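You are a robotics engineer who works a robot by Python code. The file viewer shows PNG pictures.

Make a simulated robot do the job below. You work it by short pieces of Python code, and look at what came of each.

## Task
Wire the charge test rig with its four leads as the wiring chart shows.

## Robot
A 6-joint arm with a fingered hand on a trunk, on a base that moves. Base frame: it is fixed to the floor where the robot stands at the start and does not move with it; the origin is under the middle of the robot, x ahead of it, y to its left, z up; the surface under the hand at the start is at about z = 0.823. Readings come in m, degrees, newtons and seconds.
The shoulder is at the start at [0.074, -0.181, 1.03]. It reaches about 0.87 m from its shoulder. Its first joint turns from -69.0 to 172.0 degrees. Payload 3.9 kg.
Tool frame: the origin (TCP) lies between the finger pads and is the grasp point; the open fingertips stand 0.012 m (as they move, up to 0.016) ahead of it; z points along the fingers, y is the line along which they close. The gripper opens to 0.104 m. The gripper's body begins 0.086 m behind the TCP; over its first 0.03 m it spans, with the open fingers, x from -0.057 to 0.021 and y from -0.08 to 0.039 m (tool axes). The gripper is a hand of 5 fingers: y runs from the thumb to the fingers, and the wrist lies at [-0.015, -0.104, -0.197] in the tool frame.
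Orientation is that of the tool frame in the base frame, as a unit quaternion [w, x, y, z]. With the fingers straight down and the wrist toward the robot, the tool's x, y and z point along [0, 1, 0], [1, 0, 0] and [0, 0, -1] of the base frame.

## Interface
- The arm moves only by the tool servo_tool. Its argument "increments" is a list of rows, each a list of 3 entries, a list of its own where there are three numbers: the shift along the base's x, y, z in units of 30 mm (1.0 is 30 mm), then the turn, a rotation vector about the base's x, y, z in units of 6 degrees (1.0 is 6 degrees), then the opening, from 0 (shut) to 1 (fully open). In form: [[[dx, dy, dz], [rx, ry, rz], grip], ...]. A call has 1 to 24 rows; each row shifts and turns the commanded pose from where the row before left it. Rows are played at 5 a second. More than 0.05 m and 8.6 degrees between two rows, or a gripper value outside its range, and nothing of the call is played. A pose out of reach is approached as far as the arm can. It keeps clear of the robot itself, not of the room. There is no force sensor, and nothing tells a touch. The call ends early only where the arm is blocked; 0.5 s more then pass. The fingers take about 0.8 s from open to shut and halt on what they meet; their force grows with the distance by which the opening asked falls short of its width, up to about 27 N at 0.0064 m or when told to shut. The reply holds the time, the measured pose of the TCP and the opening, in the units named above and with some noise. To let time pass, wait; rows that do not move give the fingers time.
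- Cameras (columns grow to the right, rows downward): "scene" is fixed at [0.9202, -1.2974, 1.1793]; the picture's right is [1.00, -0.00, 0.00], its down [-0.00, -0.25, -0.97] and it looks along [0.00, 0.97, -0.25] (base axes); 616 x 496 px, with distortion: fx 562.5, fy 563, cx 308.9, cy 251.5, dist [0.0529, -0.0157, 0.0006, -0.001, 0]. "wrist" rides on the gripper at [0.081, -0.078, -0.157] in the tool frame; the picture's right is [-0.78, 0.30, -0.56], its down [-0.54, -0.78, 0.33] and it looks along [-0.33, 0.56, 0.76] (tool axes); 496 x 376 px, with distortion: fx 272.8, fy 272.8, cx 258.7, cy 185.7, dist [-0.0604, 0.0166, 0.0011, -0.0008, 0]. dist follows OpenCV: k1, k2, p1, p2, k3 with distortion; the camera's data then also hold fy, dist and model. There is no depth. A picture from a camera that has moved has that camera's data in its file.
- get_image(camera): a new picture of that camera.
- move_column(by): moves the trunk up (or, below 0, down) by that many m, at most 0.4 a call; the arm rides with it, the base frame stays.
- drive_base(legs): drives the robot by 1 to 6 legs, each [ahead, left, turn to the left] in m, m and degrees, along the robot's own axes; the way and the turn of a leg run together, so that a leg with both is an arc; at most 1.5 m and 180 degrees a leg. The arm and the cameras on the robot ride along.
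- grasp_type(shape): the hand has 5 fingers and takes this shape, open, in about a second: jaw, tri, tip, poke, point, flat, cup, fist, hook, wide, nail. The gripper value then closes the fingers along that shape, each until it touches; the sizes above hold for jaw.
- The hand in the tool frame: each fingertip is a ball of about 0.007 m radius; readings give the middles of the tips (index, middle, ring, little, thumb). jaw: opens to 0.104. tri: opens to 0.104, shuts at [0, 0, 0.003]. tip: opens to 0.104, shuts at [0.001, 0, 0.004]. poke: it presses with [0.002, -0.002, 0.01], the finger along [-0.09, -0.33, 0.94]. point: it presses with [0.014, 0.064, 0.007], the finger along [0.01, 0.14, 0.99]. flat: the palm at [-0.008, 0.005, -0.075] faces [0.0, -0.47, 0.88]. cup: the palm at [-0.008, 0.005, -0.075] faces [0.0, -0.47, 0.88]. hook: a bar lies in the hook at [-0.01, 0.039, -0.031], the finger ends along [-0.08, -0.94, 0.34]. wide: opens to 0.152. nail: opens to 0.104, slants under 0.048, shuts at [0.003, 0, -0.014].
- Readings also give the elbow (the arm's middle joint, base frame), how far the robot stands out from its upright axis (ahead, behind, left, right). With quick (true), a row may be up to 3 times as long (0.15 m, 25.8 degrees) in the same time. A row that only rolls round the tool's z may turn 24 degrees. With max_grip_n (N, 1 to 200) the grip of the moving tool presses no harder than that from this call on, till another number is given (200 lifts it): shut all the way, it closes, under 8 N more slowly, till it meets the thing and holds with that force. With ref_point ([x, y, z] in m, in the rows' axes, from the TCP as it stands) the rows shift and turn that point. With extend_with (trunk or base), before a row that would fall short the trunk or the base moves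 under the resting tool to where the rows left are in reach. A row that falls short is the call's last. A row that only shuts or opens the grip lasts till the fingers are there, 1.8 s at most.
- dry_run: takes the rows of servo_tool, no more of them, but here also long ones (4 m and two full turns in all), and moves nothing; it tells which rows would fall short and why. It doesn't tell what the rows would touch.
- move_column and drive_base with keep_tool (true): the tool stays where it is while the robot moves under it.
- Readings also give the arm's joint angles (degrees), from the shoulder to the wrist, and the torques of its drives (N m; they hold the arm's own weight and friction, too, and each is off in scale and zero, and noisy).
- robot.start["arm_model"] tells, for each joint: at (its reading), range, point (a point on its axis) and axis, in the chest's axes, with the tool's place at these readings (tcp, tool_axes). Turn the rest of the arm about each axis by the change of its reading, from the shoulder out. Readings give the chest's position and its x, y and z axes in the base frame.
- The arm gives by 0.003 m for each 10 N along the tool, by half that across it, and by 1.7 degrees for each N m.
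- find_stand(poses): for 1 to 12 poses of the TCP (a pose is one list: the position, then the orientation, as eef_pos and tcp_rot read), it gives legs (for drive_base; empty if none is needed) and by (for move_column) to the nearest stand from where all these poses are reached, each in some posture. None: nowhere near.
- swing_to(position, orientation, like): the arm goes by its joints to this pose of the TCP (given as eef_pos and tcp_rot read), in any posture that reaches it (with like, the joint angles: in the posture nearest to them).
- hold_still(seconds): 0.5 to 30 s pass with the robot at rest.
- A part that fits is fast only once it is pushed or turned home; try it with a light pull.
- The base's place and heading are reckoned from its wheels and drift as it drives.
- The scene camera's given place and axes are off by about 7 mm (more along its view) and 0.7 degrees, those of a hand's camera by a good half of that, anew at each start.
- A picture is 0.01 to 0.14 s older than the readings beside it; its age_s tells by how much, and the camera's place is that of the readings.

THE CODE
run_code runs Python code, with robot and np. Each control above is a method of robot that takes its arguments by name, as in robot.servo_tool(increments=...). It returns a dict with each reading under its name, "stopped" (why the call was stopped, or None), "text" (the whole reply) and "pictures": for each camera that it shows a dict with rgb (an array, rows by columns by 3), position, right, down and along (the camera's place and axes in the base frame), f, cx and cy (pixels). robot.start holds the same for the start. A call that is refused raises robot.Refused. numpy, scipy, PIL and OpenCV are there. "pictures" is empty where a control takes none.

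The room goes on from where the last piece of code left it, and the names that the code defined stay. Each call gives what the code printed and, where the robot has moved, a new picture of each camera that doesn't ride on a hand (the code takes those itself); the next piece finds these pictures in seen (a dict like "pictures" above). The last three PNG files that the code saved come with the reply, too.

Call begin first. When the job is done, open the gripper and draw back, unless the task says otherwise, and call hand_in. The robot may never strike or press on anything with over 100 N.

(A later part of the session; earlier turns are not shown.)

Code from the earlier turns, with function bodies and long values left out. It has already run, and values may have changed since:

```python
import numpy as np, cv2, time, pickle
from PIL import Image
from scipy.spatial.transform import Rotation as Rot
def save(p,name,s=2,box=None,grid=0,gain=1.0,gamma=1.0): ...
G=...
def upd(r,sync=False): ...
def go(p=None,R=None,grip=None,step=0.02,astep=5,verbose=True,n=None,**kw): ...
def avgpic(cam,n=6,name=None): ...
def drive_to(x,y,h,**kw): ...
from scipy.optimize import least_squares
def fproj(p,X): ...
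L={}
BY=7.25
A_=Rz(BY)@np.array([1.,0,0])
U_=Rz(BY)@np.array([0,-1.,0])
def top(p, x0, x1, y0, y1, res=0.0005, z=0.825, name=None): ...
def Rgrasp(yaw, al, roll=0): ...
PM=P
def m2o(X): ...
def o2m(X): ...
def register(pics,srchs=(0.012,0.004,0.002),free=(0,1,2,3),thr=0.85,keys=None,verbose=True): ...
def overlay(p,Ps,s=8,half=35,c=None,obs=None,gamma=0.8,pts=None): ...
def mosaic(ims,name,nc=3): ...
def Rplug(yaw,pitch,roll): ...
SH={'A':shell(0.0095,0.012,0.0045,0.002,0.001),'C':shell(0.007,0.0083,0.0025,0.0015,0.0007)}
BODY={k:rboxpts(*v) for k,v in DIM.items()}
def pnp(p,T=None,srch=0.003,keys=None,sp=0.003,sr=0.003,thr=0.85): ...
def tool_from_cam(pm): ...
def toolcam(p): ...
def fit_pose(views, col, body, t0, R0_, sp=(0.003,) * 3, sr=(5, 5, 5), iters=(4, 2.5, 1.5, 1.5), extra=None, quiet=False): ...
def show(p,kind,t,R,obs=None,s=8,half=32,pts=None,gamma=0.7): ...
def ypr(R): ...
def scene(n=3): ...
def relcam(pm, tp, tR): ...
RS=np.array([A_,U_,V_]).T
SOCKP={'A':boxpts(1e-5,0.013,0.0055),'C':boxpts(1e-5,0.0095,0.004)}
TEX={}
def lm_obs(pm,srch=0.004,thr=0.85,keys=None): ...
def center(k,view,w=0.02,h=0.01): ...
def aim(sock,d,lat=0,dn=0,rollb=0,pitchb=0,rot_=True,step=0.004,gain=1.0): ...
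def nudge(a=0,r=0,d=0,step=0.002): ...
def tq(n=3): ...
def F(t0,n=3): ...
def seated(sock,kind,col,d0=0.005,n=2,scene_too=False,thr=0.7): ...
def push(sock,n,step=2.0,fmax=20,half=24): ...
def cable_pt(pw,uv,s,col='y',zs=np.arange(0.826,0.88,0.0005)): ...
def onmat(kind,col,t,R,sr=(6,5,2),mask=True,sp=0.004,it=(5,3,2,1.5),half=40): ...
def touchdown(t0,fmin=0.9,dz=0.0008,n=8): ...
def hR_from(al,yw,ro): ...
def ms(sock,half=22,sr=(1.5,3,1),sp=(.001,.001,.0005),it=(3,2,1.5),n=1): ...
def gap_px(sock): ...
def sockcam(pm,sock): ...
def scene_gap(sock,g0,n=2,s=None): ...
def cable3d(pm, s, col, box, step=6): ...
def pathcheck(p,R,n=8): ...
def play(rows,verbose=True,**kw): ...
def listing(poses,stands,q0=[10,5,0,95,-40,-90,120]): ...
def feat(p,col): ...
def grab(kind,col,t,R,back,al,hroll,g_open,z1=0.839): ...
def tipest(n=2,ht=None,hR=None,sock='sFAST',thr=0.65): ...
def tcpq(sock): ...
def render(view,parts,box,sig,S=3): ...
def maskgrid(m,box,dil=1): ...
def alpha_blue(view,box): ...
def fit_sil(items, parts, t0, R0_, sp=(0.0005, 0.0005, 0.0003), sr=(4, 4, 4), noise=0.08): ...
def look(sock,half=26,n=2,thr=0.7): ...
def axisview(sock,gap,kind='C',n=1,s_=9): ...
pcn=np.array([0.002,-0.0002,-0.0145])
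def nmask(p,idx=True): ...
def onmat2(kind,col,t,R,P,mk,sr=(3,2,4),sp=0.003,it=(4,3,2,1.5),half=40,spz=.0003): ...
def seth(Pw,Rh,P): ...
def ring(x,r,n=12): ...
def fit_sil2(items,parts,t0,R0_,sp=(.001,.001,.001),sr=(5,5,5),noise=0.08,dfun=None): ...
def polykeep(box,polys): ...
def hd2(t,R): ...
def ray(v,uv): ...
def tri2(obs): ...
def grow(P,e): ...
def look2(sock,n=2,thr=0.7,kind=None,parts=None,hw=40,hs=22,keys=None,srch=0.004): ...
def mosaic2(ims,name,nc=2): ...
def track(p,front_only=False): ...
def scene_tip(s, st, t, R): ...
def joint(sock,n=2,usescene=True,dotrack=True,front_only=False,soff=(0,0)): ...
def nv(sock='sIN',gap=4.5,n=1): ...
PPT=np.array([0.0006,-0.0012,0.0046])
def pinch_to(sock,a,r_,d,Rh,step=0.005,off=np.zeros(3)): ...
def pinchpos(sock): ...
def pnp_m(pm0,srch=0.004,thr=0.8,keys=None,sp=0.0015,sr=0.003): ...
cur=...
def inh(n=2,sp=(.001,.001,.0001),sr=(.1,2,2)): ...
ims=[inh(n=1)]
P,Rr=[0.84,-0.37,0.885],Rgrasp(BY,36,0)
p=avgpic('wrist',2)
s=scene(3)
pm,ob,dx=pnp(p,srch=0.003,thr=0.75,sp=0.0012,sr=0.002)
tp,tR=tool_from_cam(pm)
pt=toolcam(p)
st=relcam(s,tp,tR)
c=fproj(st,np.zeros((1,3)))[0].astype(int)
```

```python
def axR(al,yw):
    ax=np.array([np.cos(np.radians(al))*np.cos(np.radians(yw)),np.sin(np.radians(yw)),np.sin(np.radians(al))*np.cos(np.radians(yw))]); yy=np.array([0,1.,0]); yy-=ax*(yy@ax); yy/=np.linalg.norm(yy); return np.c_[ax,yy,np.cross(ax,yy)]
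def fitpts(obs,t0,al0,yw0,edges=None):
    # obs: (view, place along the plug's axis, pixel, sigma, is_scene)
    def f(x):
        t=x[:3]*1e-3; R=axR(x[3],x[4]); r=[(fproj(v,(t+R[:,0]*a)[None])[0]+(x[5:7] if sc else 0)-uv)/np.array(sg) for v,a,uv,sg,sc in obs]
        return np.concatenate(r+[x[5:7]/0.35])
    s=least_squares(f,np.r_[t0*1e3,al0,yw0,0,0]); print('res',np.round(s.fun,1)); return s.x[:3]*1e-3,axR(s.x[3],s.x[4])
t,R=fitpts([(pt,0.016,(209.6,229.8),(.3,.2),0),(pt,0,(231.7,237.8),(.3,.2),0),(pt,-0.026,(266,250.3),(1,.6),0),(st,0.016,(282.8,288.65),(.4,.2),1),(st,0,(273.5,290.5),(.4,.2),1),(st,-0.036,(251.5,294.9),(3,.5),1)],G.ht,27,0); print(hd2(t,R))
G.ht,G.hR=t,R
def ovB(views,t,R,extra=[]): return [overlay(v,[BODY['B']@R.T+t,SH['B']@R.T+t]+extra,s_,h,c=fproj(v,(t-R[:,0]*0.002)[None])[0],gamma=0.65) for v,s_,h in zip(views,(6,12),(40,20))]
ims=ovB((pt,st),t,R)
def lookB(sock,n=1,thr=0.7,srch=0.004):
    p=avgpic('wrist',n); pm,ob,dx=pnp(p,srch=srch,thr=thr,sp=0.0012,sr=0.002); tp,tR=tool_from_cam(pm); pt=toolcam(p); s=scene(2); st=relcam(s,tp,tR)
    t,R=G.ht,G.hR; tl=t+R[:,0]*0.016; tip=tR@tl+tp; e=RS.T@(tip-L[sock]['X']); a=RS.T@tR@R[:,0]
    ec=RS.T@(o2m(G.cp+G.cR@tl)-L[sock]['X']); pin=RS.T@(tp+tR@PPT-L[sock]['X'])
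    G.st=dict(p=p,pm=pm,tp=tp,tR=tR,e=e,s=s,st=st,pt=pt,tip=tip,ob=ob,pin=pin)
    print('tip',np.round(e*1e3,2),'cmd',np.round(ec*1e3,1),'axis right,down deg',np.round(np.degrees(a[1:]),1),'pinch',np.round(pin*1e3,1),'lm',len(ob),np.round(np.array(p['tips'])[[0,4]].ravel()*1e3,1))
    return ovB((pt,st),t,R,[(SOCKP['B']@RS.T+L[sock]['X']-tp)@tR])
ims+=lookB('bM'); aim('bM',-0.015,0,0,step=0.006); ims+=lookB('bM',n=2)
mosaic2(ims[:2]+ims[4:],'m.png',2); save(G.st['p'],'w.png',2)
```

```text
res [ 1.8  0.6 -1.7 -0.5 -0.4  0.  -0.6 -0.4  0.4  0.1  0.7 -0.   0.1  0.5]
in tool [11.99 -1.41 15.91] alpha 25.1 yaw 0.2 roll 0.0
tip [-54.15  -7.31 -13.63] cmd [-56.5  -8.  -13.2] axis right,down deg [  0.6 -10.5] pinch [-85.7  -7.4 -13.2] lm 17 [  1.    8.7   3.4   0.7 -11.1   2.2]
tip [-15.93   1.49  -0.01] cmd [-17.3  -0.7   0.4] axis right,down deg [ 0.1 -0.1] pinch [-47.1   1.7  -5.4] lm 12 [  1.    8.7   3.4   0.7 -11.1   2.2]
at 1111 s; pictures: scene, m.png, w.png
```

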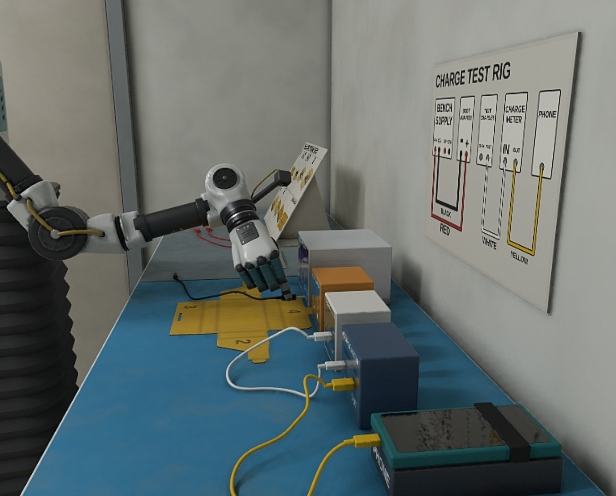

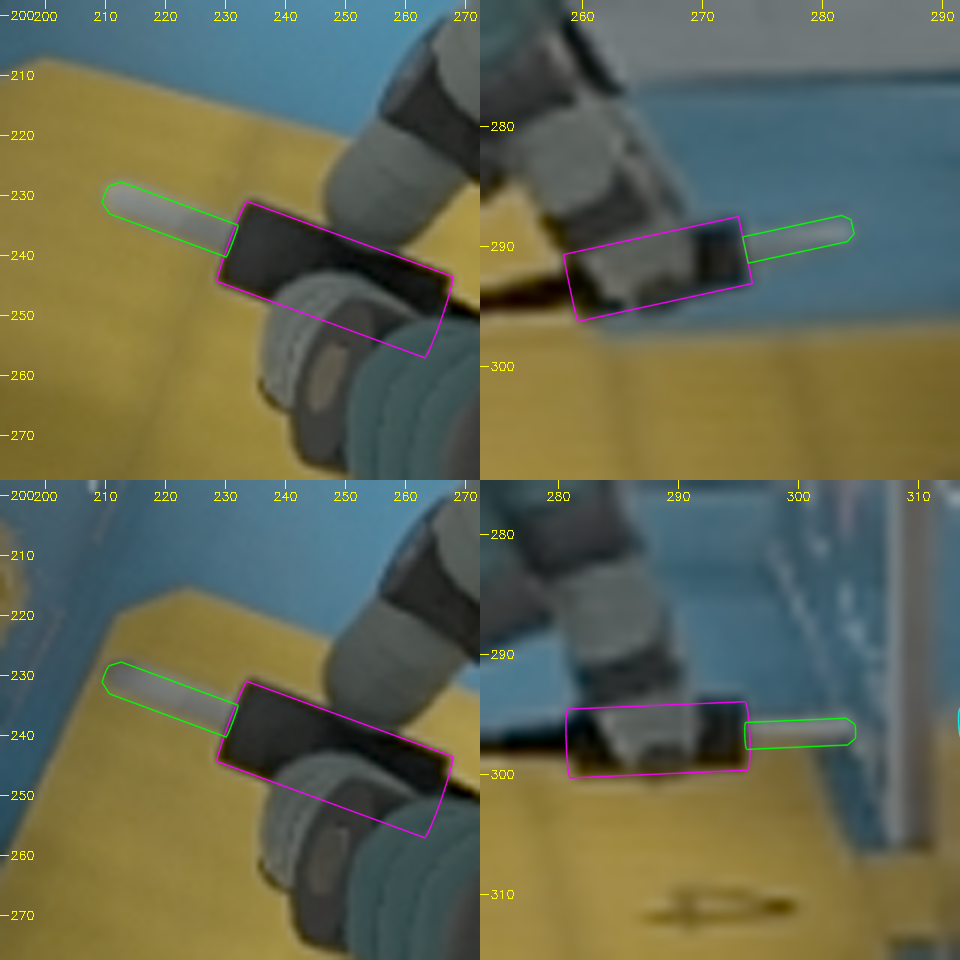

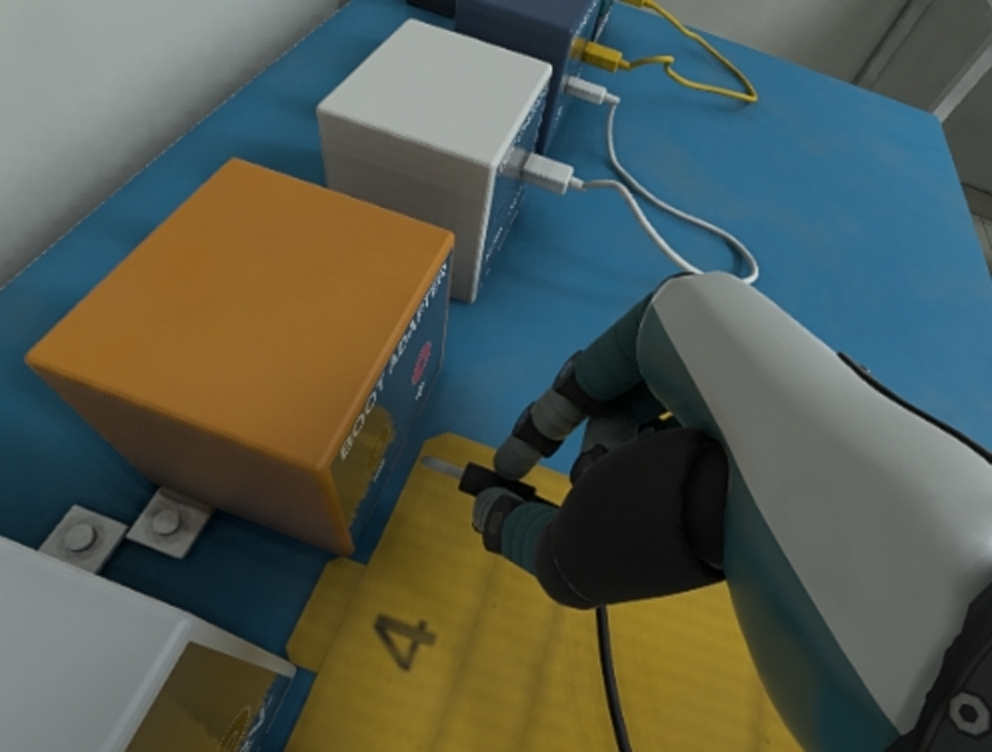

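```python
aim('bM',-0.004,-0.0002,0.0002,rot_=False,step=0.004); ims=lookB('bM'); t1=tq(1)
aim('bM',-0.0012,-0.0002,0.0002,rot_=False,step=0.003); ims+=lookB('bM')
e=G.st['e']*1e3; nudge(0,-0.2-e[1],0.2-e[2]) if max(abs(e[1]+.2),abs(e[2]-.2))>0.5 else None
for i in range(3):
    nudge(1.8); f=F(t1,1); print(f)
    if f[0]<-2.5: break
ims+=lookB('bM'); mosaic2(ims,'m.png',2)
```

```text
tip [-3.7  -1.61 -1.11] cmd [-5.4 -2.4  0.6] axis right,down deg [ 0.2 -0.4] pinch [-34.8  -1.4  -6.3] lm 10 [  1.    8.7   3.4   0.7 -11.1   2.2]
tip [-0.87  2.6   3.83] cmd [-2.9 -1.   1.9] axis right,down deg [ 0.5 -0.3] pinch [-32.    2.6  -1.4] lm 10 [  1.    8.7   3.4   0.7 -11.1   2.2]
[-0.7  0.4  0.1]
[0.2 0.4 0. ]
[0.4 0.9 0.3]
tip [5.16 0.67 2.85] cmd [ 2.5 -3.8 -1.7] axis right,down deg [ 0.6 -0.1] pinch [-26.    0.6  -2.5] lm 5 [ 2.4  4.   4.1  1.4 -6.6  2.6]
at 1118 s; pictures: scene, m.png
```

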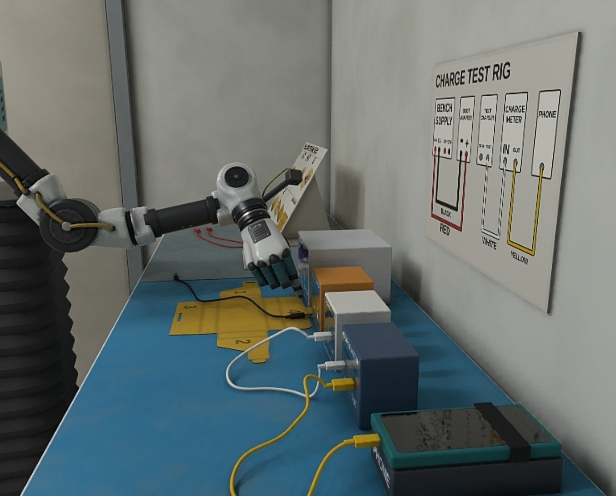

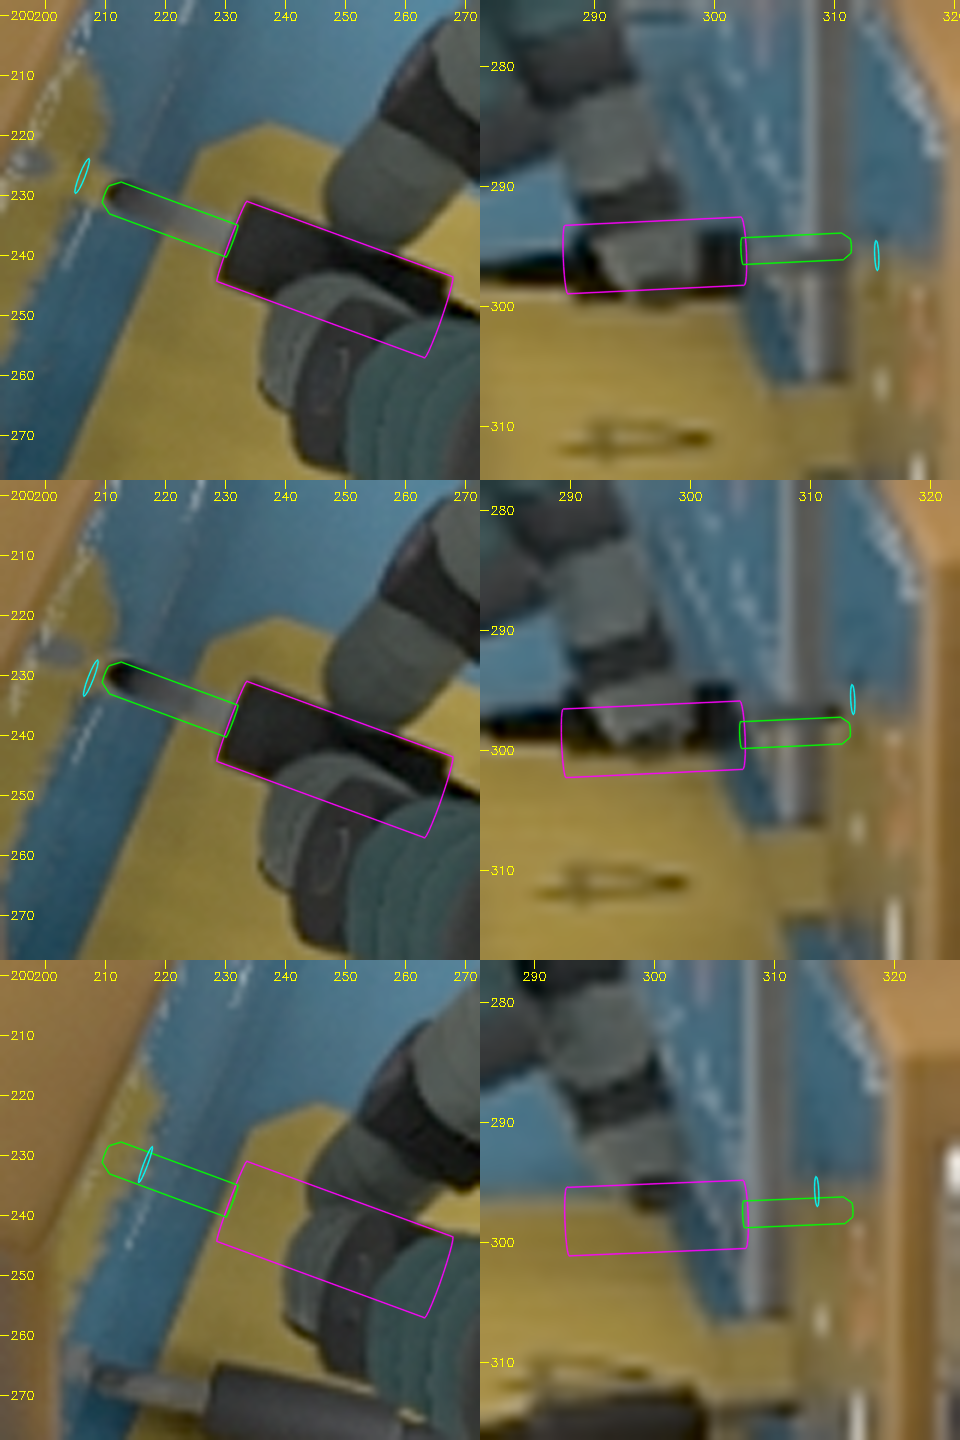

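```python
nudge(-30,0,-15,step=0.008); go(G.cp,grip=0.3,verbose=False)
P,Rr=[0.84,-0.375,0.91],Rgrasp(20,25,0); o=pathcheck(P,Rr); go(P,Rr,verbose=False)
r=robot.grasp_type(shape='nail'); upd(r); G.grip=1.0; go(G.cp,grip=0.3,verbose=False)
p=avgpic('wrist',3); register([p],srchs=(0.005,0.003),thr=0.8,verbose=False); pm,ob,dx=pnp(p,srch=0.003,thr=0.75,sp=0.0012,sr=0.002); s=scene(3); print(len(ob))
top(pm,0.80,0.97,-0.44,-0.26,0.0002,0.831,'t.png'); save(p,'w.png',2); save(s,'s.png',6,[165,260,335,345],gamma=.8)
```

```text
min [ 22.  10.  81. -30. -88.  88.   0.] max [ 29.  14.  94. -21. -87.  98.   0.]
17
at 1125 s; pictures: scene, t.png, w.png, s.png
```

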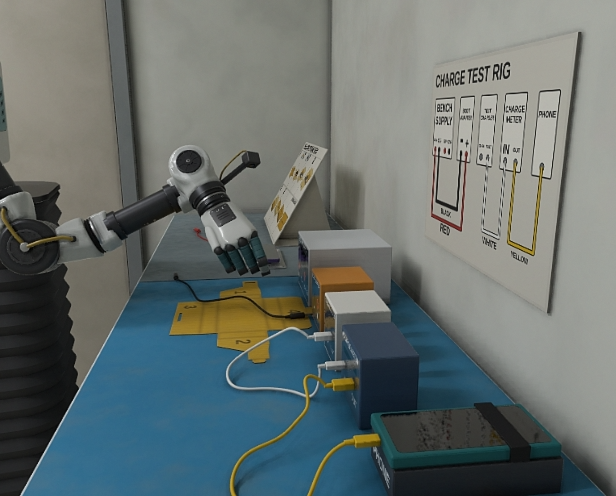

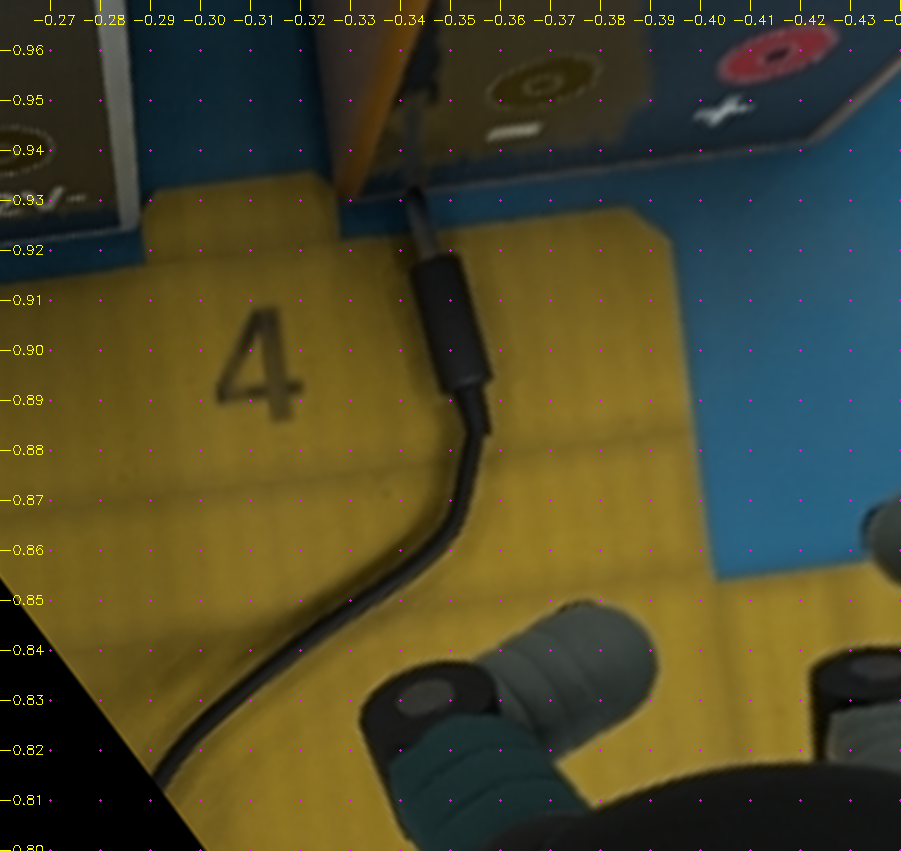

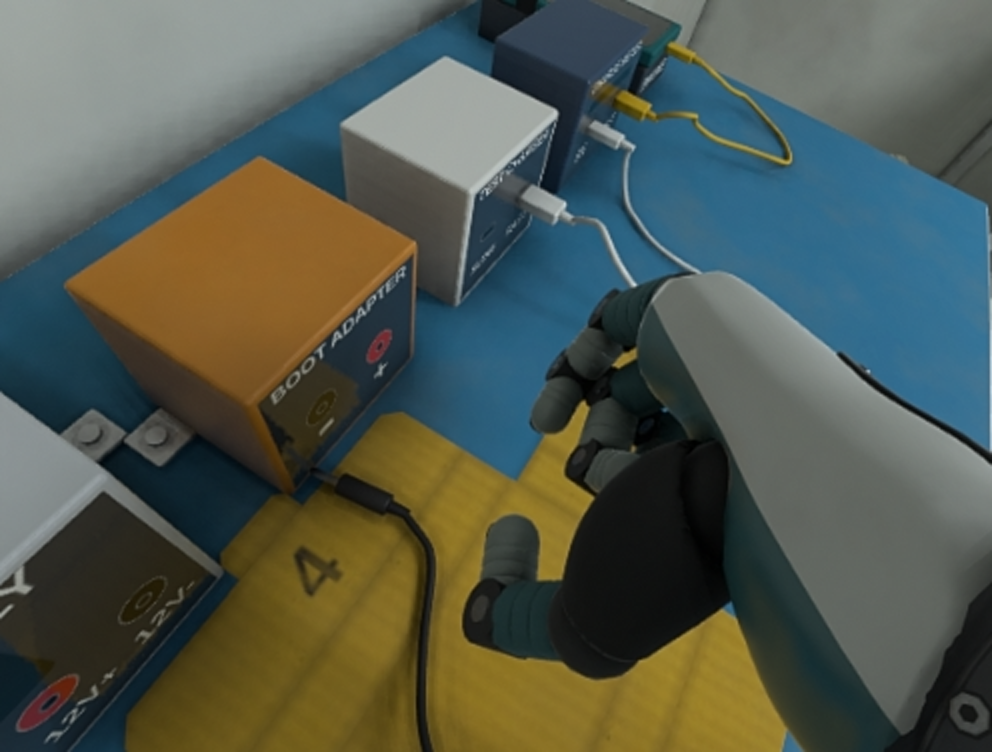

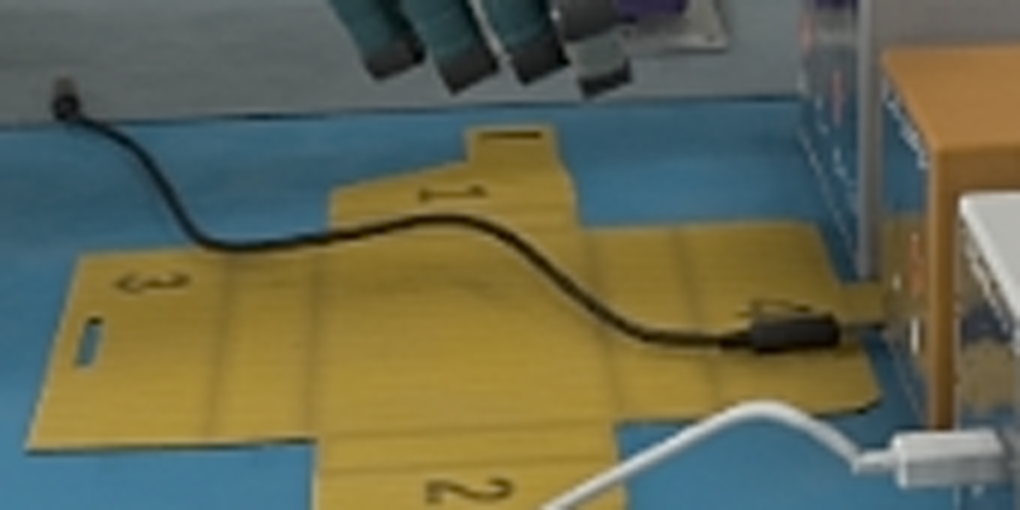

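```python
PM['b9']=pm; PM['b7']=cur[7]; PM['b8']=cur[8]; PM['b5']=cur[5]; PM['b6']=cur[6]
a=top(PM['b9'],0.86,1.02,-0.37,-0.26,0.0002,0.827,None); b=top(PM['b7'],0.86,1.02,-0.17,-0.06,0.0002,0.827,None); c=top(PM['b6'],0.72,0.88,-0.24,-0.10,0.0002,0.8265,None)
Image.fromarray(np.hstack([a,b,c])).save('t.png')
```

```text
at 1125 s; pictures: t.png
```

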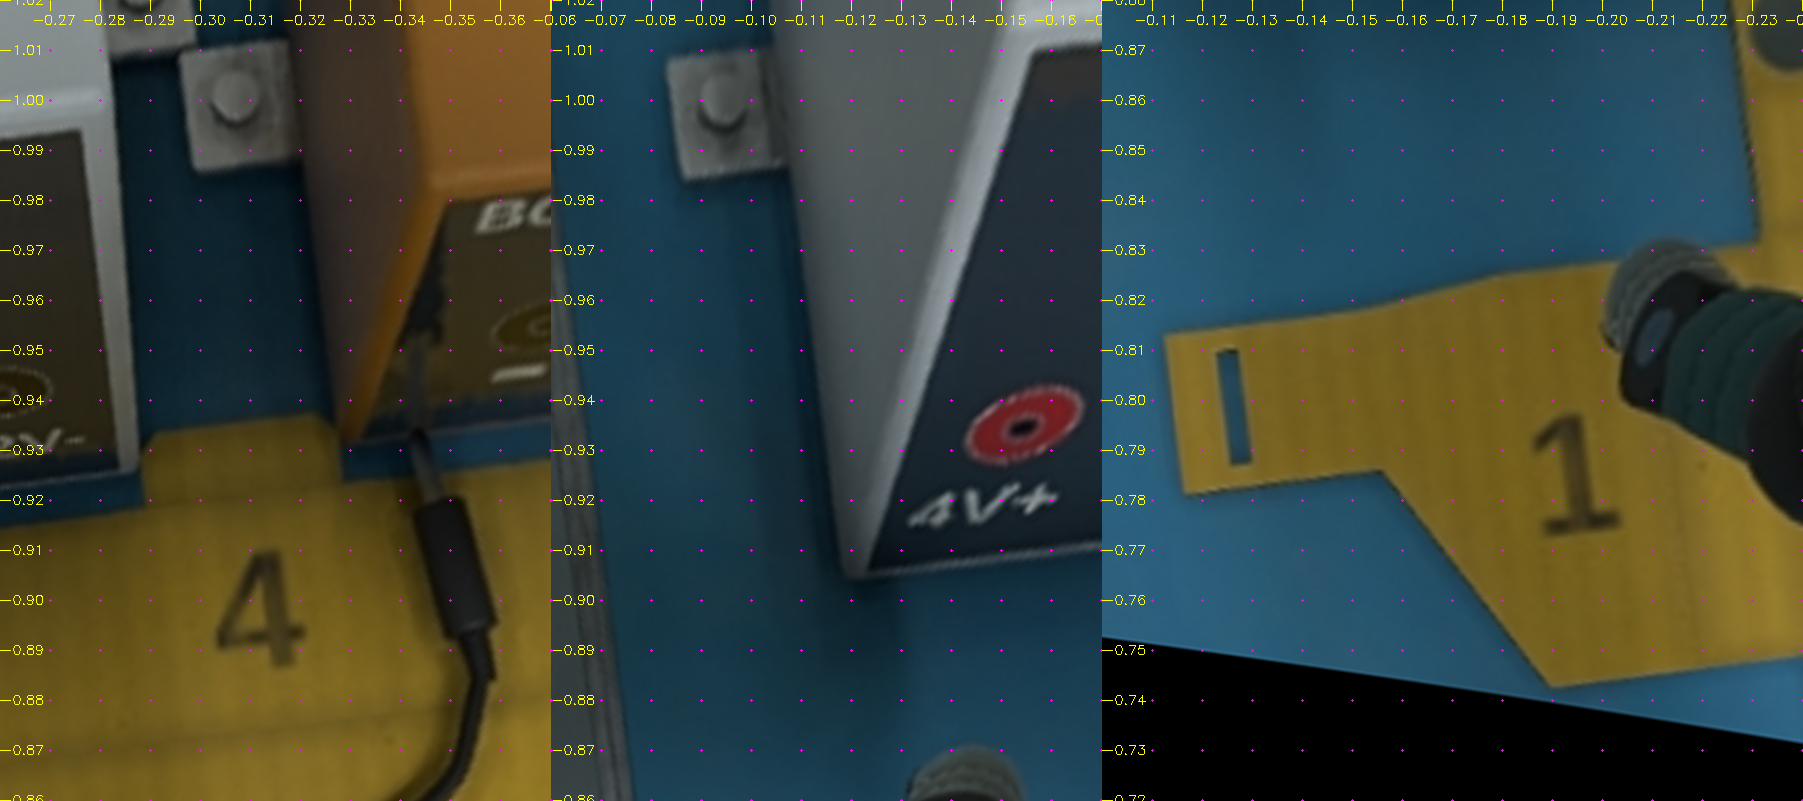

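```python
NH={'d4':('b9',0.898,-0.312,24,28),'k1':('b9',0.997,-0.302,16,30),'k2':('b7',0.996,-0.088,16,32),'c4':('b9',0.922,-0.390,18,18),'tab4':('b9',0.926,-0.292,14,18),'slot1':('b6',0.798,-0.121,26,38),'d1':('b6',0.785,-0.194,24,28),'c2':('b5',0.855,-0.403,18,18),'c1':('b7',0.903,-0.224,22,22)}
views=cur+[PM['b9']]
for k,(ref,x,y,w,h) in NH.items():
    X=np.array([x,y,0.8265]); L[k]=dict(ref=ref,uv=fproj(PM[ref],X[None])[0],X=X,w=w*1e-3,h=h*1e-3,U=U_,V=-A_); TEX.pop(k,None)
for it in range(2):
  for k in NH:
    ob=[(v,o[0][1],o[0][2]) for v in views for o in [lm_obs(v,0.004,0.9,[k])] if o]
    if len(ob)<2: print(k,'few',len(ob)); continue
    s_=least_squares(lambda x:np.r_[np.concatenate([(fproj(v,(L[k]['X']+x*1e-3)[None])[0]-uv)/0.15 for v,uv,sc in ob]),x/3],np.zeros(3),loss='soft_l1'); L[k]['X']=L[k]['X']+s_.x*1e-3; TEX.pop(k,None)
    if it: print(k,np.round(L[k]['X'],4),len(ob),'rms px %.2f'%(np.sqrt(np.mean(s_.fun[:-3]**2))*.15),np.round([o[2] for o in ob],2))
def cam_at(p,tp,tR):
    q=dict(toolcam(p)); q['position']=tp+tR@q['position']
    for k in ('right','down','along'): q[k]=tR@q[k]
    return q
G.off=np.zeros(6)
def est(p,sp=0.001,sr=0.002,thr=0.8,srch=0.003,learn=0.5,verbose=False):
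    c0=o2m(G.cp); R0_=G.T[0].T@G.cR; pose=lambda x:(c0+x[:3],Rot.from_rotvec(x[3:]).as_matrix()@R0_)
    ob=lm_obs(cam_at(p,*pose(G.off)),srch,thr); x=G.off
    if ob:
        q0=cam_at(p,*pose(G.off)); X=np.array([L[o[0]]['X'] for o in ob]); uv=np.array([o[1] for o in ob])
        dv=X-q0['position']; cs=np.abs([d@np.cross(L[o[0]]['U'],L[o[0]]['V'])/np.linalg.norm(d) for d,o in zip(dv,ob)]); sg=(0.12/np.minimum(cs/0.35,1)**2)[:,None]
        s_=least_squares(lambda x:np.r_[((fproj(cam_at(p,*pose(x)),X)-uv)/sg).ravel(),(x[:3]-G.off[:3])/sp,(x[3:]-G.off[3:])/sr],G.off,loss='cauchy',f_scale=2,x_scale=0.001); x=s_.x
        if verbose: print([(o[0],round(float(np.linalg.norm(r)),1)) for o,r in zip(ob,s_.fun[:-6].reshape(-1,2))])
    G.off=G.off+learn*(x-G.off); G.x=x
    return pose(x)+(ob,)
tp,tR,ob=est(p,sp=0.004,sr=0.008,srch=0.006,learn=1,verbose=True); print(np.round(G.off*1e3,1))
```

```text
slot1 few 1
c2 few 1
d4 [ 0.8982 -0.312   0.8251] 7 rms px 0.06 [0.98 0.93 0.95 0.97 0.97 0.96 1.  ]
k1 [ 0.9971 -0.3019  0.8264] 5 rms px 0.14 [0.95 0.95 0.94 0.98 1.  ]
k2 [ 0.9959 -0.0882  0.8263] 3 rms px 0.11 [0.92 1.   0.97]
c4 [ 0.9231 -0.3903  0.8253] 6 rms px 0.14 [0.96 0.99 0.98 0.97 0.96 1.  ]
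tab4 [ 0.9265 -0.2919  0.8252] 3 rms px 0.04 [0.95 0.93 1.  ]
slot1 few 1
d1 [ 0.7854 -0.1944  0.8251] 2 rms px 0.03 [0.99 1.  ]
c2 few 1
c1 [ 0.9034 -0.2243  0.8257] 7 rms px 0.41 [0.94 0.95 0.92 0.96 0.98 0.99 0.93]
[('sSLOW', 0.7), ('tSLOW', 1.2), ('tGER', 2.3), ('tIN', 1.2), ('tCHA', 0.4), ('tMET', 0.6), ('tPH', 0.3), ('bM', 0.6), ('bP', 0.7), ('tbM', 2.3), ('tbP', 0.9), ('tBOOT', 0.3), ('tADA', 0.4), ('tPTER', 0.6), ('s12M', 0.2), ('t12M', 0.2), ('t12P', 0.3), ('d4', 0.2), ('k1', 0.3), ('c4', 0.4), ('tab4', 0.0)]
[ 2.5  0.1  1.1 -4.7  3.5  1.8]
at 1125 s; pictures: none, as the robot has not moved
```

```python
for k in ('c1','c2','slot1'): L.pop(k)
def onmat3(t,R,sp=0.003,it=(5,3,2,1.5),spz=.0001):
    # plug on the table, camera pose taken from the commanded pose (odometry frame)
    p=avgpic('wrist',2); q=cam_at(p,G.cp,G.cR)
    t,R,o=fit_pose([(q,nmask(p))],G.col,BODY['B'],t,R,sp=(sp,sp,spz),sr=(.1,.5,5),iters=it,quiet=True)
    G.ht=G.cR.T@(t-G.cp); G.hR=G.cR.T@R; rel=R.T@(G.cp+G.cR@pcn-t)
    print('plug',np.round(t,4),ypr(R),'pinch rel (ahead,left,up) mm',np.round(rel*1e3,1))
    return t,R,rel,show(q,'B',t,R,o[0],half=40,s=6)
def nailgrab(t,R,back=0.017,lean=14,g=0.19):
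    ya=ypr(R)[0]; Rh=Rgrasp(ya,lean,0); tgt=t-back*R[:,0]+[0,0,0.028]-Rh@pcn; o=pathcheck(tgt,Rh)
    go(tgt,Rh,grip=g,step=0.012,verbose=False); t,R,rel,im0=onmat3(t,R)
    ya=ypr(R)[0]; Rh=Rgrasp(ya,lean,0); go(t-back*R[:,0]+[0,0,0.011]-Rh@pcn,Rh,step=0.005,verbose=False)
    t,R,rel,im1=onmat3(t,R); d=R@np.array([-back-rel[0],-rel[1],0]); d[2]=0
    go(G.cp+d+[0,0,-0.0035],step=0.003,verbose=False); t0=tq(2); ok=touchdown(t0,n=11,fmin=1.2)
    t,R,rel,im2=onmat3(t,R); return t,R,[im0,im1,im2]
t=m2o(np.array([0.9185,-0.347,0.8301])); R=G.T[0]@Rplug(15,0,0)
t,R,ims=nailgrab(t,R); mosaic(ims,'m.png',3); save(scene(2),'s.png',8,[240,260,335,335],gamma=.8)
```

```text
min [ 23.   8.  57. -30. -87.  88.   0.] max [ 39.  13.  90. -22. -80.  93.   0.]
plug [ 0.9127 -0.3523  0.829 ] [16.8  0.   0. ] pinch rel (ahead,left,up) mm [-15.5   0.   28. ]
plug [ 0.9127 -0.3514  0.829 ] [16.5  0.   0. ] pinch rel (ahead,left,up) mm [-17.2  -1.   11. ]
z cmd 0.8211 read 0.8220 [0.4 0.4 0.4]
z cmd 0.8203 read 0.8219 [0.4 0.2 0.5]
z cmd 0.8195 read 0.8193 [0.3 0.4 0.7]
z cmd 0.8187 read 0.8191 [0.3 0.1 0.2]
z cmd 0.8179 read 0.8190 [0.3 0.1 0.4]
z cmd 0.8171 read 0.8170 [0.5 0.5 0.2]
z cmd 0.8163 read 0.8175 [ 0.7  0.7 -0.4]
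z cmd 0.8155 read 0.8173 [ 0.  -1.  -1.8]
plug [ 0.913  -0.3502  0.829 ] [15.6  0.   0. ] pinch rel (ahead,left,up) mm [-17.6  -1.4   1.1]
at 1139 s; pictures: scene, m.png, s.png
```

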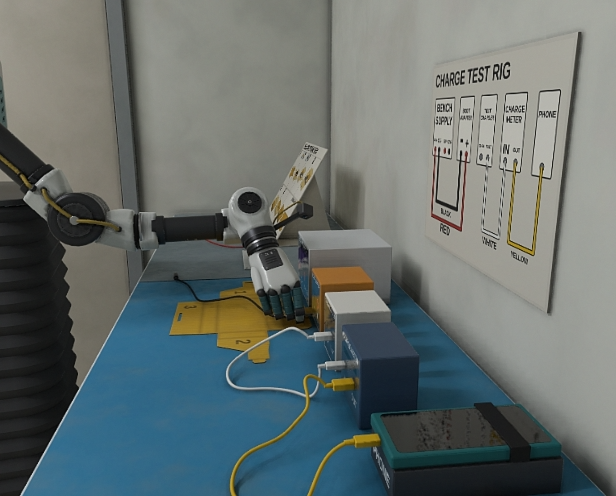

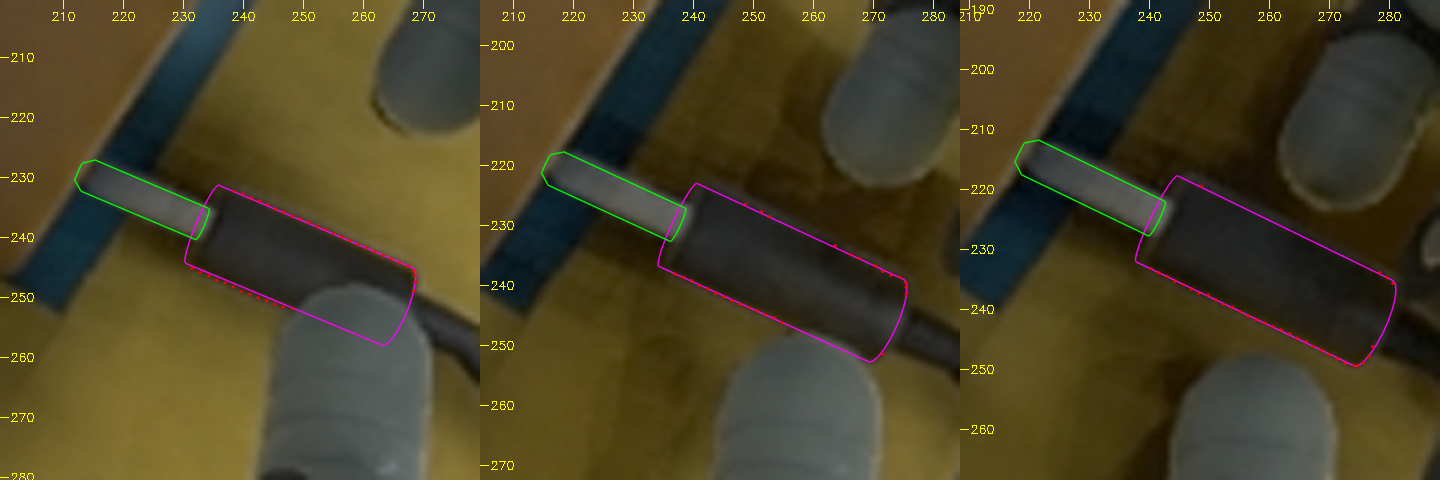

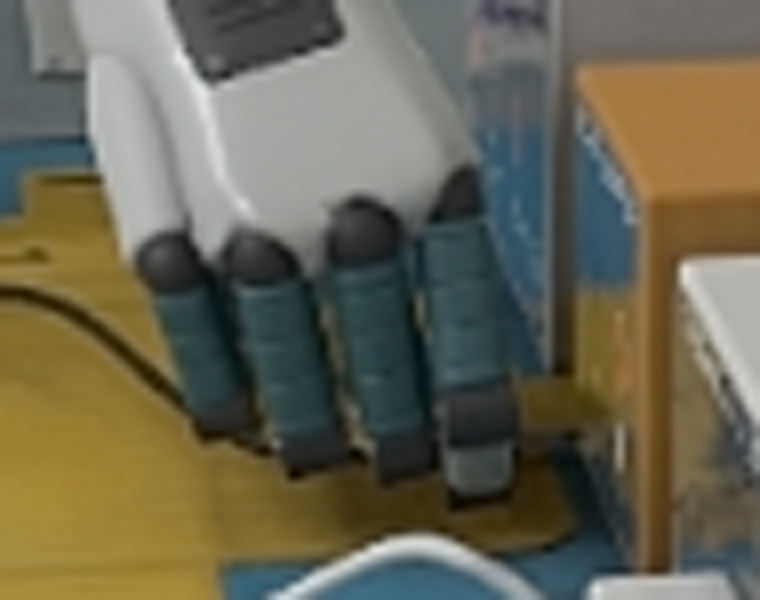

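```python
go(G.cp+[0,0,0.0005],verbose=False)
go(G.cp,grip=0.0,max_grip_n=5,verbose=False)
def wv(): 
    p=avgpic('wrist',1); print(np.round(np.array(p['tips'])[[0,4]].ravel()*1e3,1),G.r['grip_width']); return save(p,None,5,[205,195,305,275],gamma=.55)
ims=[wv()]
go(G.cp+[-0.002,0,0.005],step=0.003,verbose=False); go(G.cp+[-0.03,-0.005,0.001],step=0.008,verbose=False); ims.append(wv())
for N in (12,20):
    go(G.cp,grip=0.0,max_grip_n=N,verbose=False); ims.append(wv()); upd(robot.hold_still(seconds=5)); ims.append(wv())
mosaic(ims,'m.png',3); save(scene(2),'s.png',8,[240,260,335,335],gamma=.8)
```

```text
[  3.9   9.3 -13.5   3.1 -13.  -16.1] 0.0084
[  3.9   9.3 -13.5   2.3 -12.9 -15.1] 0.0061
[  3.4   7.7 -14.6   3.1 -13.6 -14.2] 0.005
[  3.4   7.7 -14.6   2.9 -11.5 -15.4] 0.005
[  3.4   7.7 -14.6   2.9 -11.5 -15.4] 0.0049
[  3.4   7.7 -14.6   2.9 -11.5 -15.4] 0.0048
at 1154 s; pictures: scene, m.png, s.png
```

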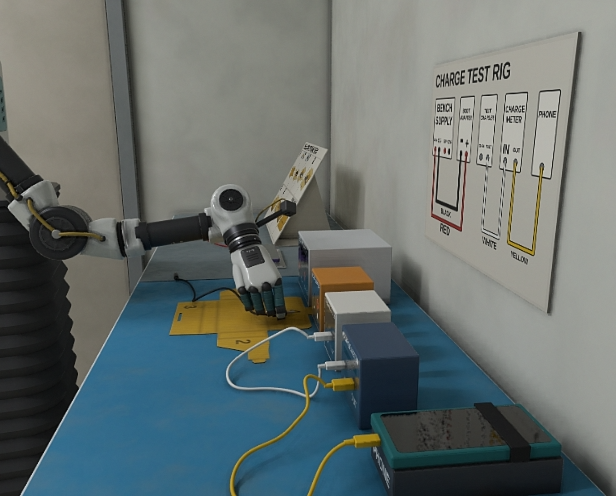

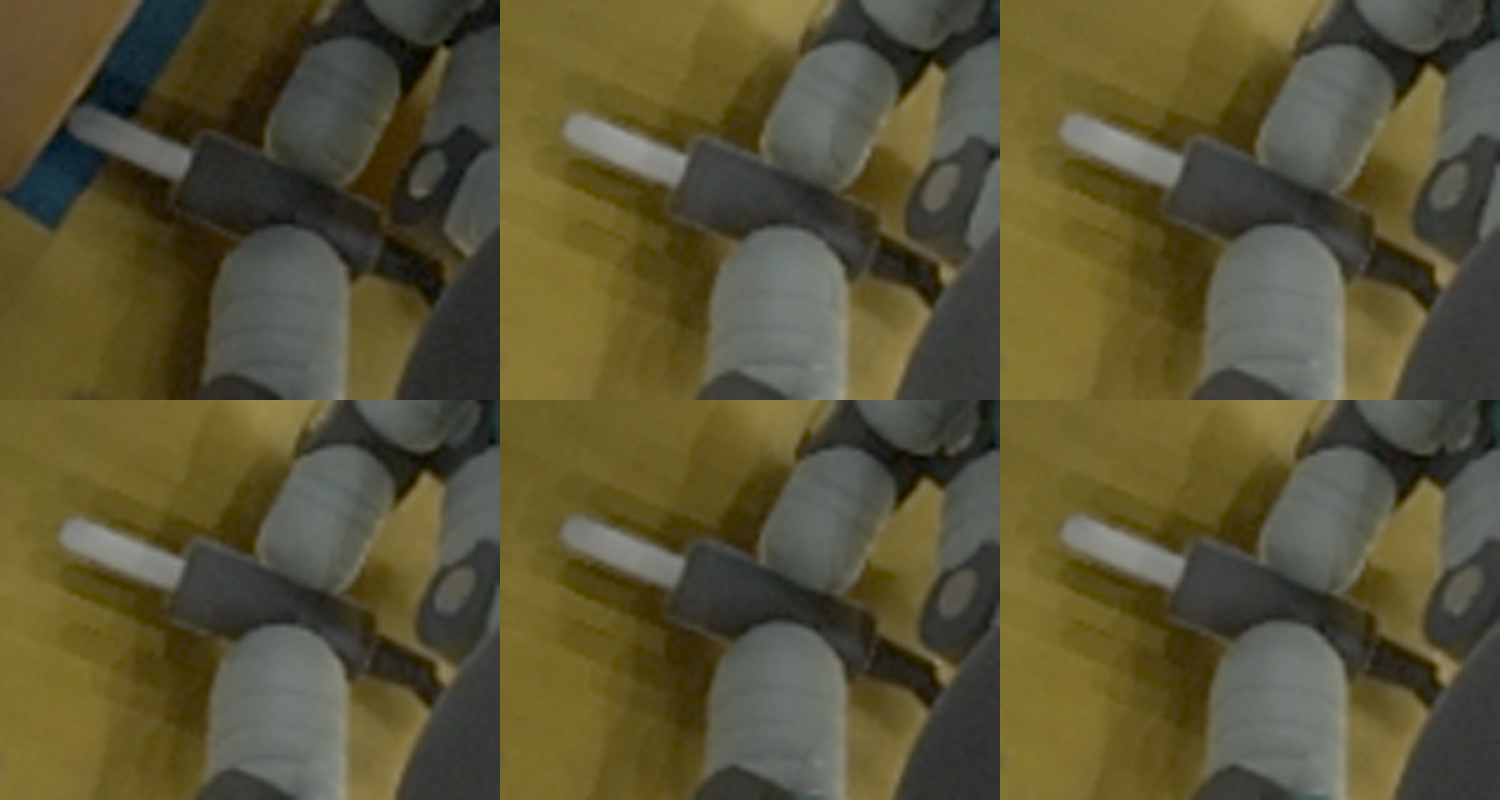

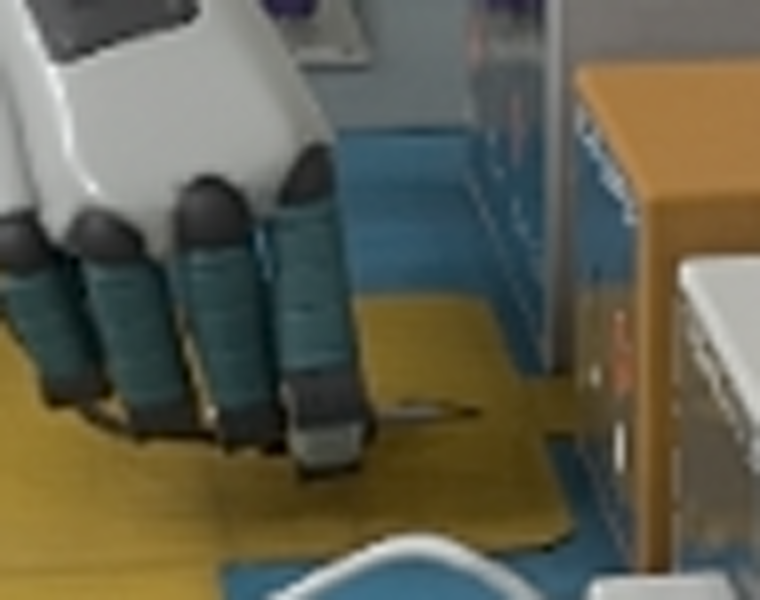

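```python
go(G.cp,grip=0.0,max_grip_n=16,verbose=False)
def snap(n=2,sp=0.0015,sr=0.003,learn=0.7):
    p=avgpic('wrist',n); tp,tR,ob=est(p,sp=sp,sr=sr,learn=learn,srch=0.004); s=scene(3); pt=toolcam(p); st=relcam(s,tp,tR)
    print('off',np.round(G.x*1e3,1),[o[0] for o in ob],np.round(np.array(p['tips'])[[0,4]].ravel()*1e3,1)); G.st=dict(p=p,tp=tp,tR=tR,s=s,pt=pt,st=st); return p,s,pt,st
def zooms(p,s,st):
    c=fproj(st,np.array([[0.01,0,-0.007]]))[0].astype(int); b=[c[0]-24,c[1]-12,c[0]+22,c[1]+12]; print('scene box',b)
    save(s,'a.png',20,b,gamma=.7); save(p,'b.png',10,[205,200,305,265],gamma=.55)
Rr=Rgrasp(BY,14,0); P=m2o(L['bM']['X']-0.09*A_+[0,0,0.014])-Rr@pcn
go(G.cp+[-0.005,0,0.025],step=0.008,verbose=False); o=pathcheck(P,Rr); go(P,Rr,step=0.008,verbose=False)
p,s,pt,st=snap(); zooms(p,s,st); save(p,'w.png',2)
```

```text
min [ 30.   9.  72. -30. -94.  90.   0.] max [ 31.   9.  75. -28. -86.  95.   0.]
off [ 1.1 -0.4  0.5 -3.3  1.   6.2] ['sSLOW', 'tSLOW', 'tIN', 'bP', 'tbM', 'tbP', 'tBOOT', 'tADA', 'tPTER', 's12M', 'd4', 'c4', 'tab4'] [  3.8   8.1 -13.2   2.9 -11.5 -15.4]
scene box [np.int64(244), np.int64(280), np.int64(290), np.int64(304)]
at 1157 s; pictures: scene, a.png, b.png, w.png
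```

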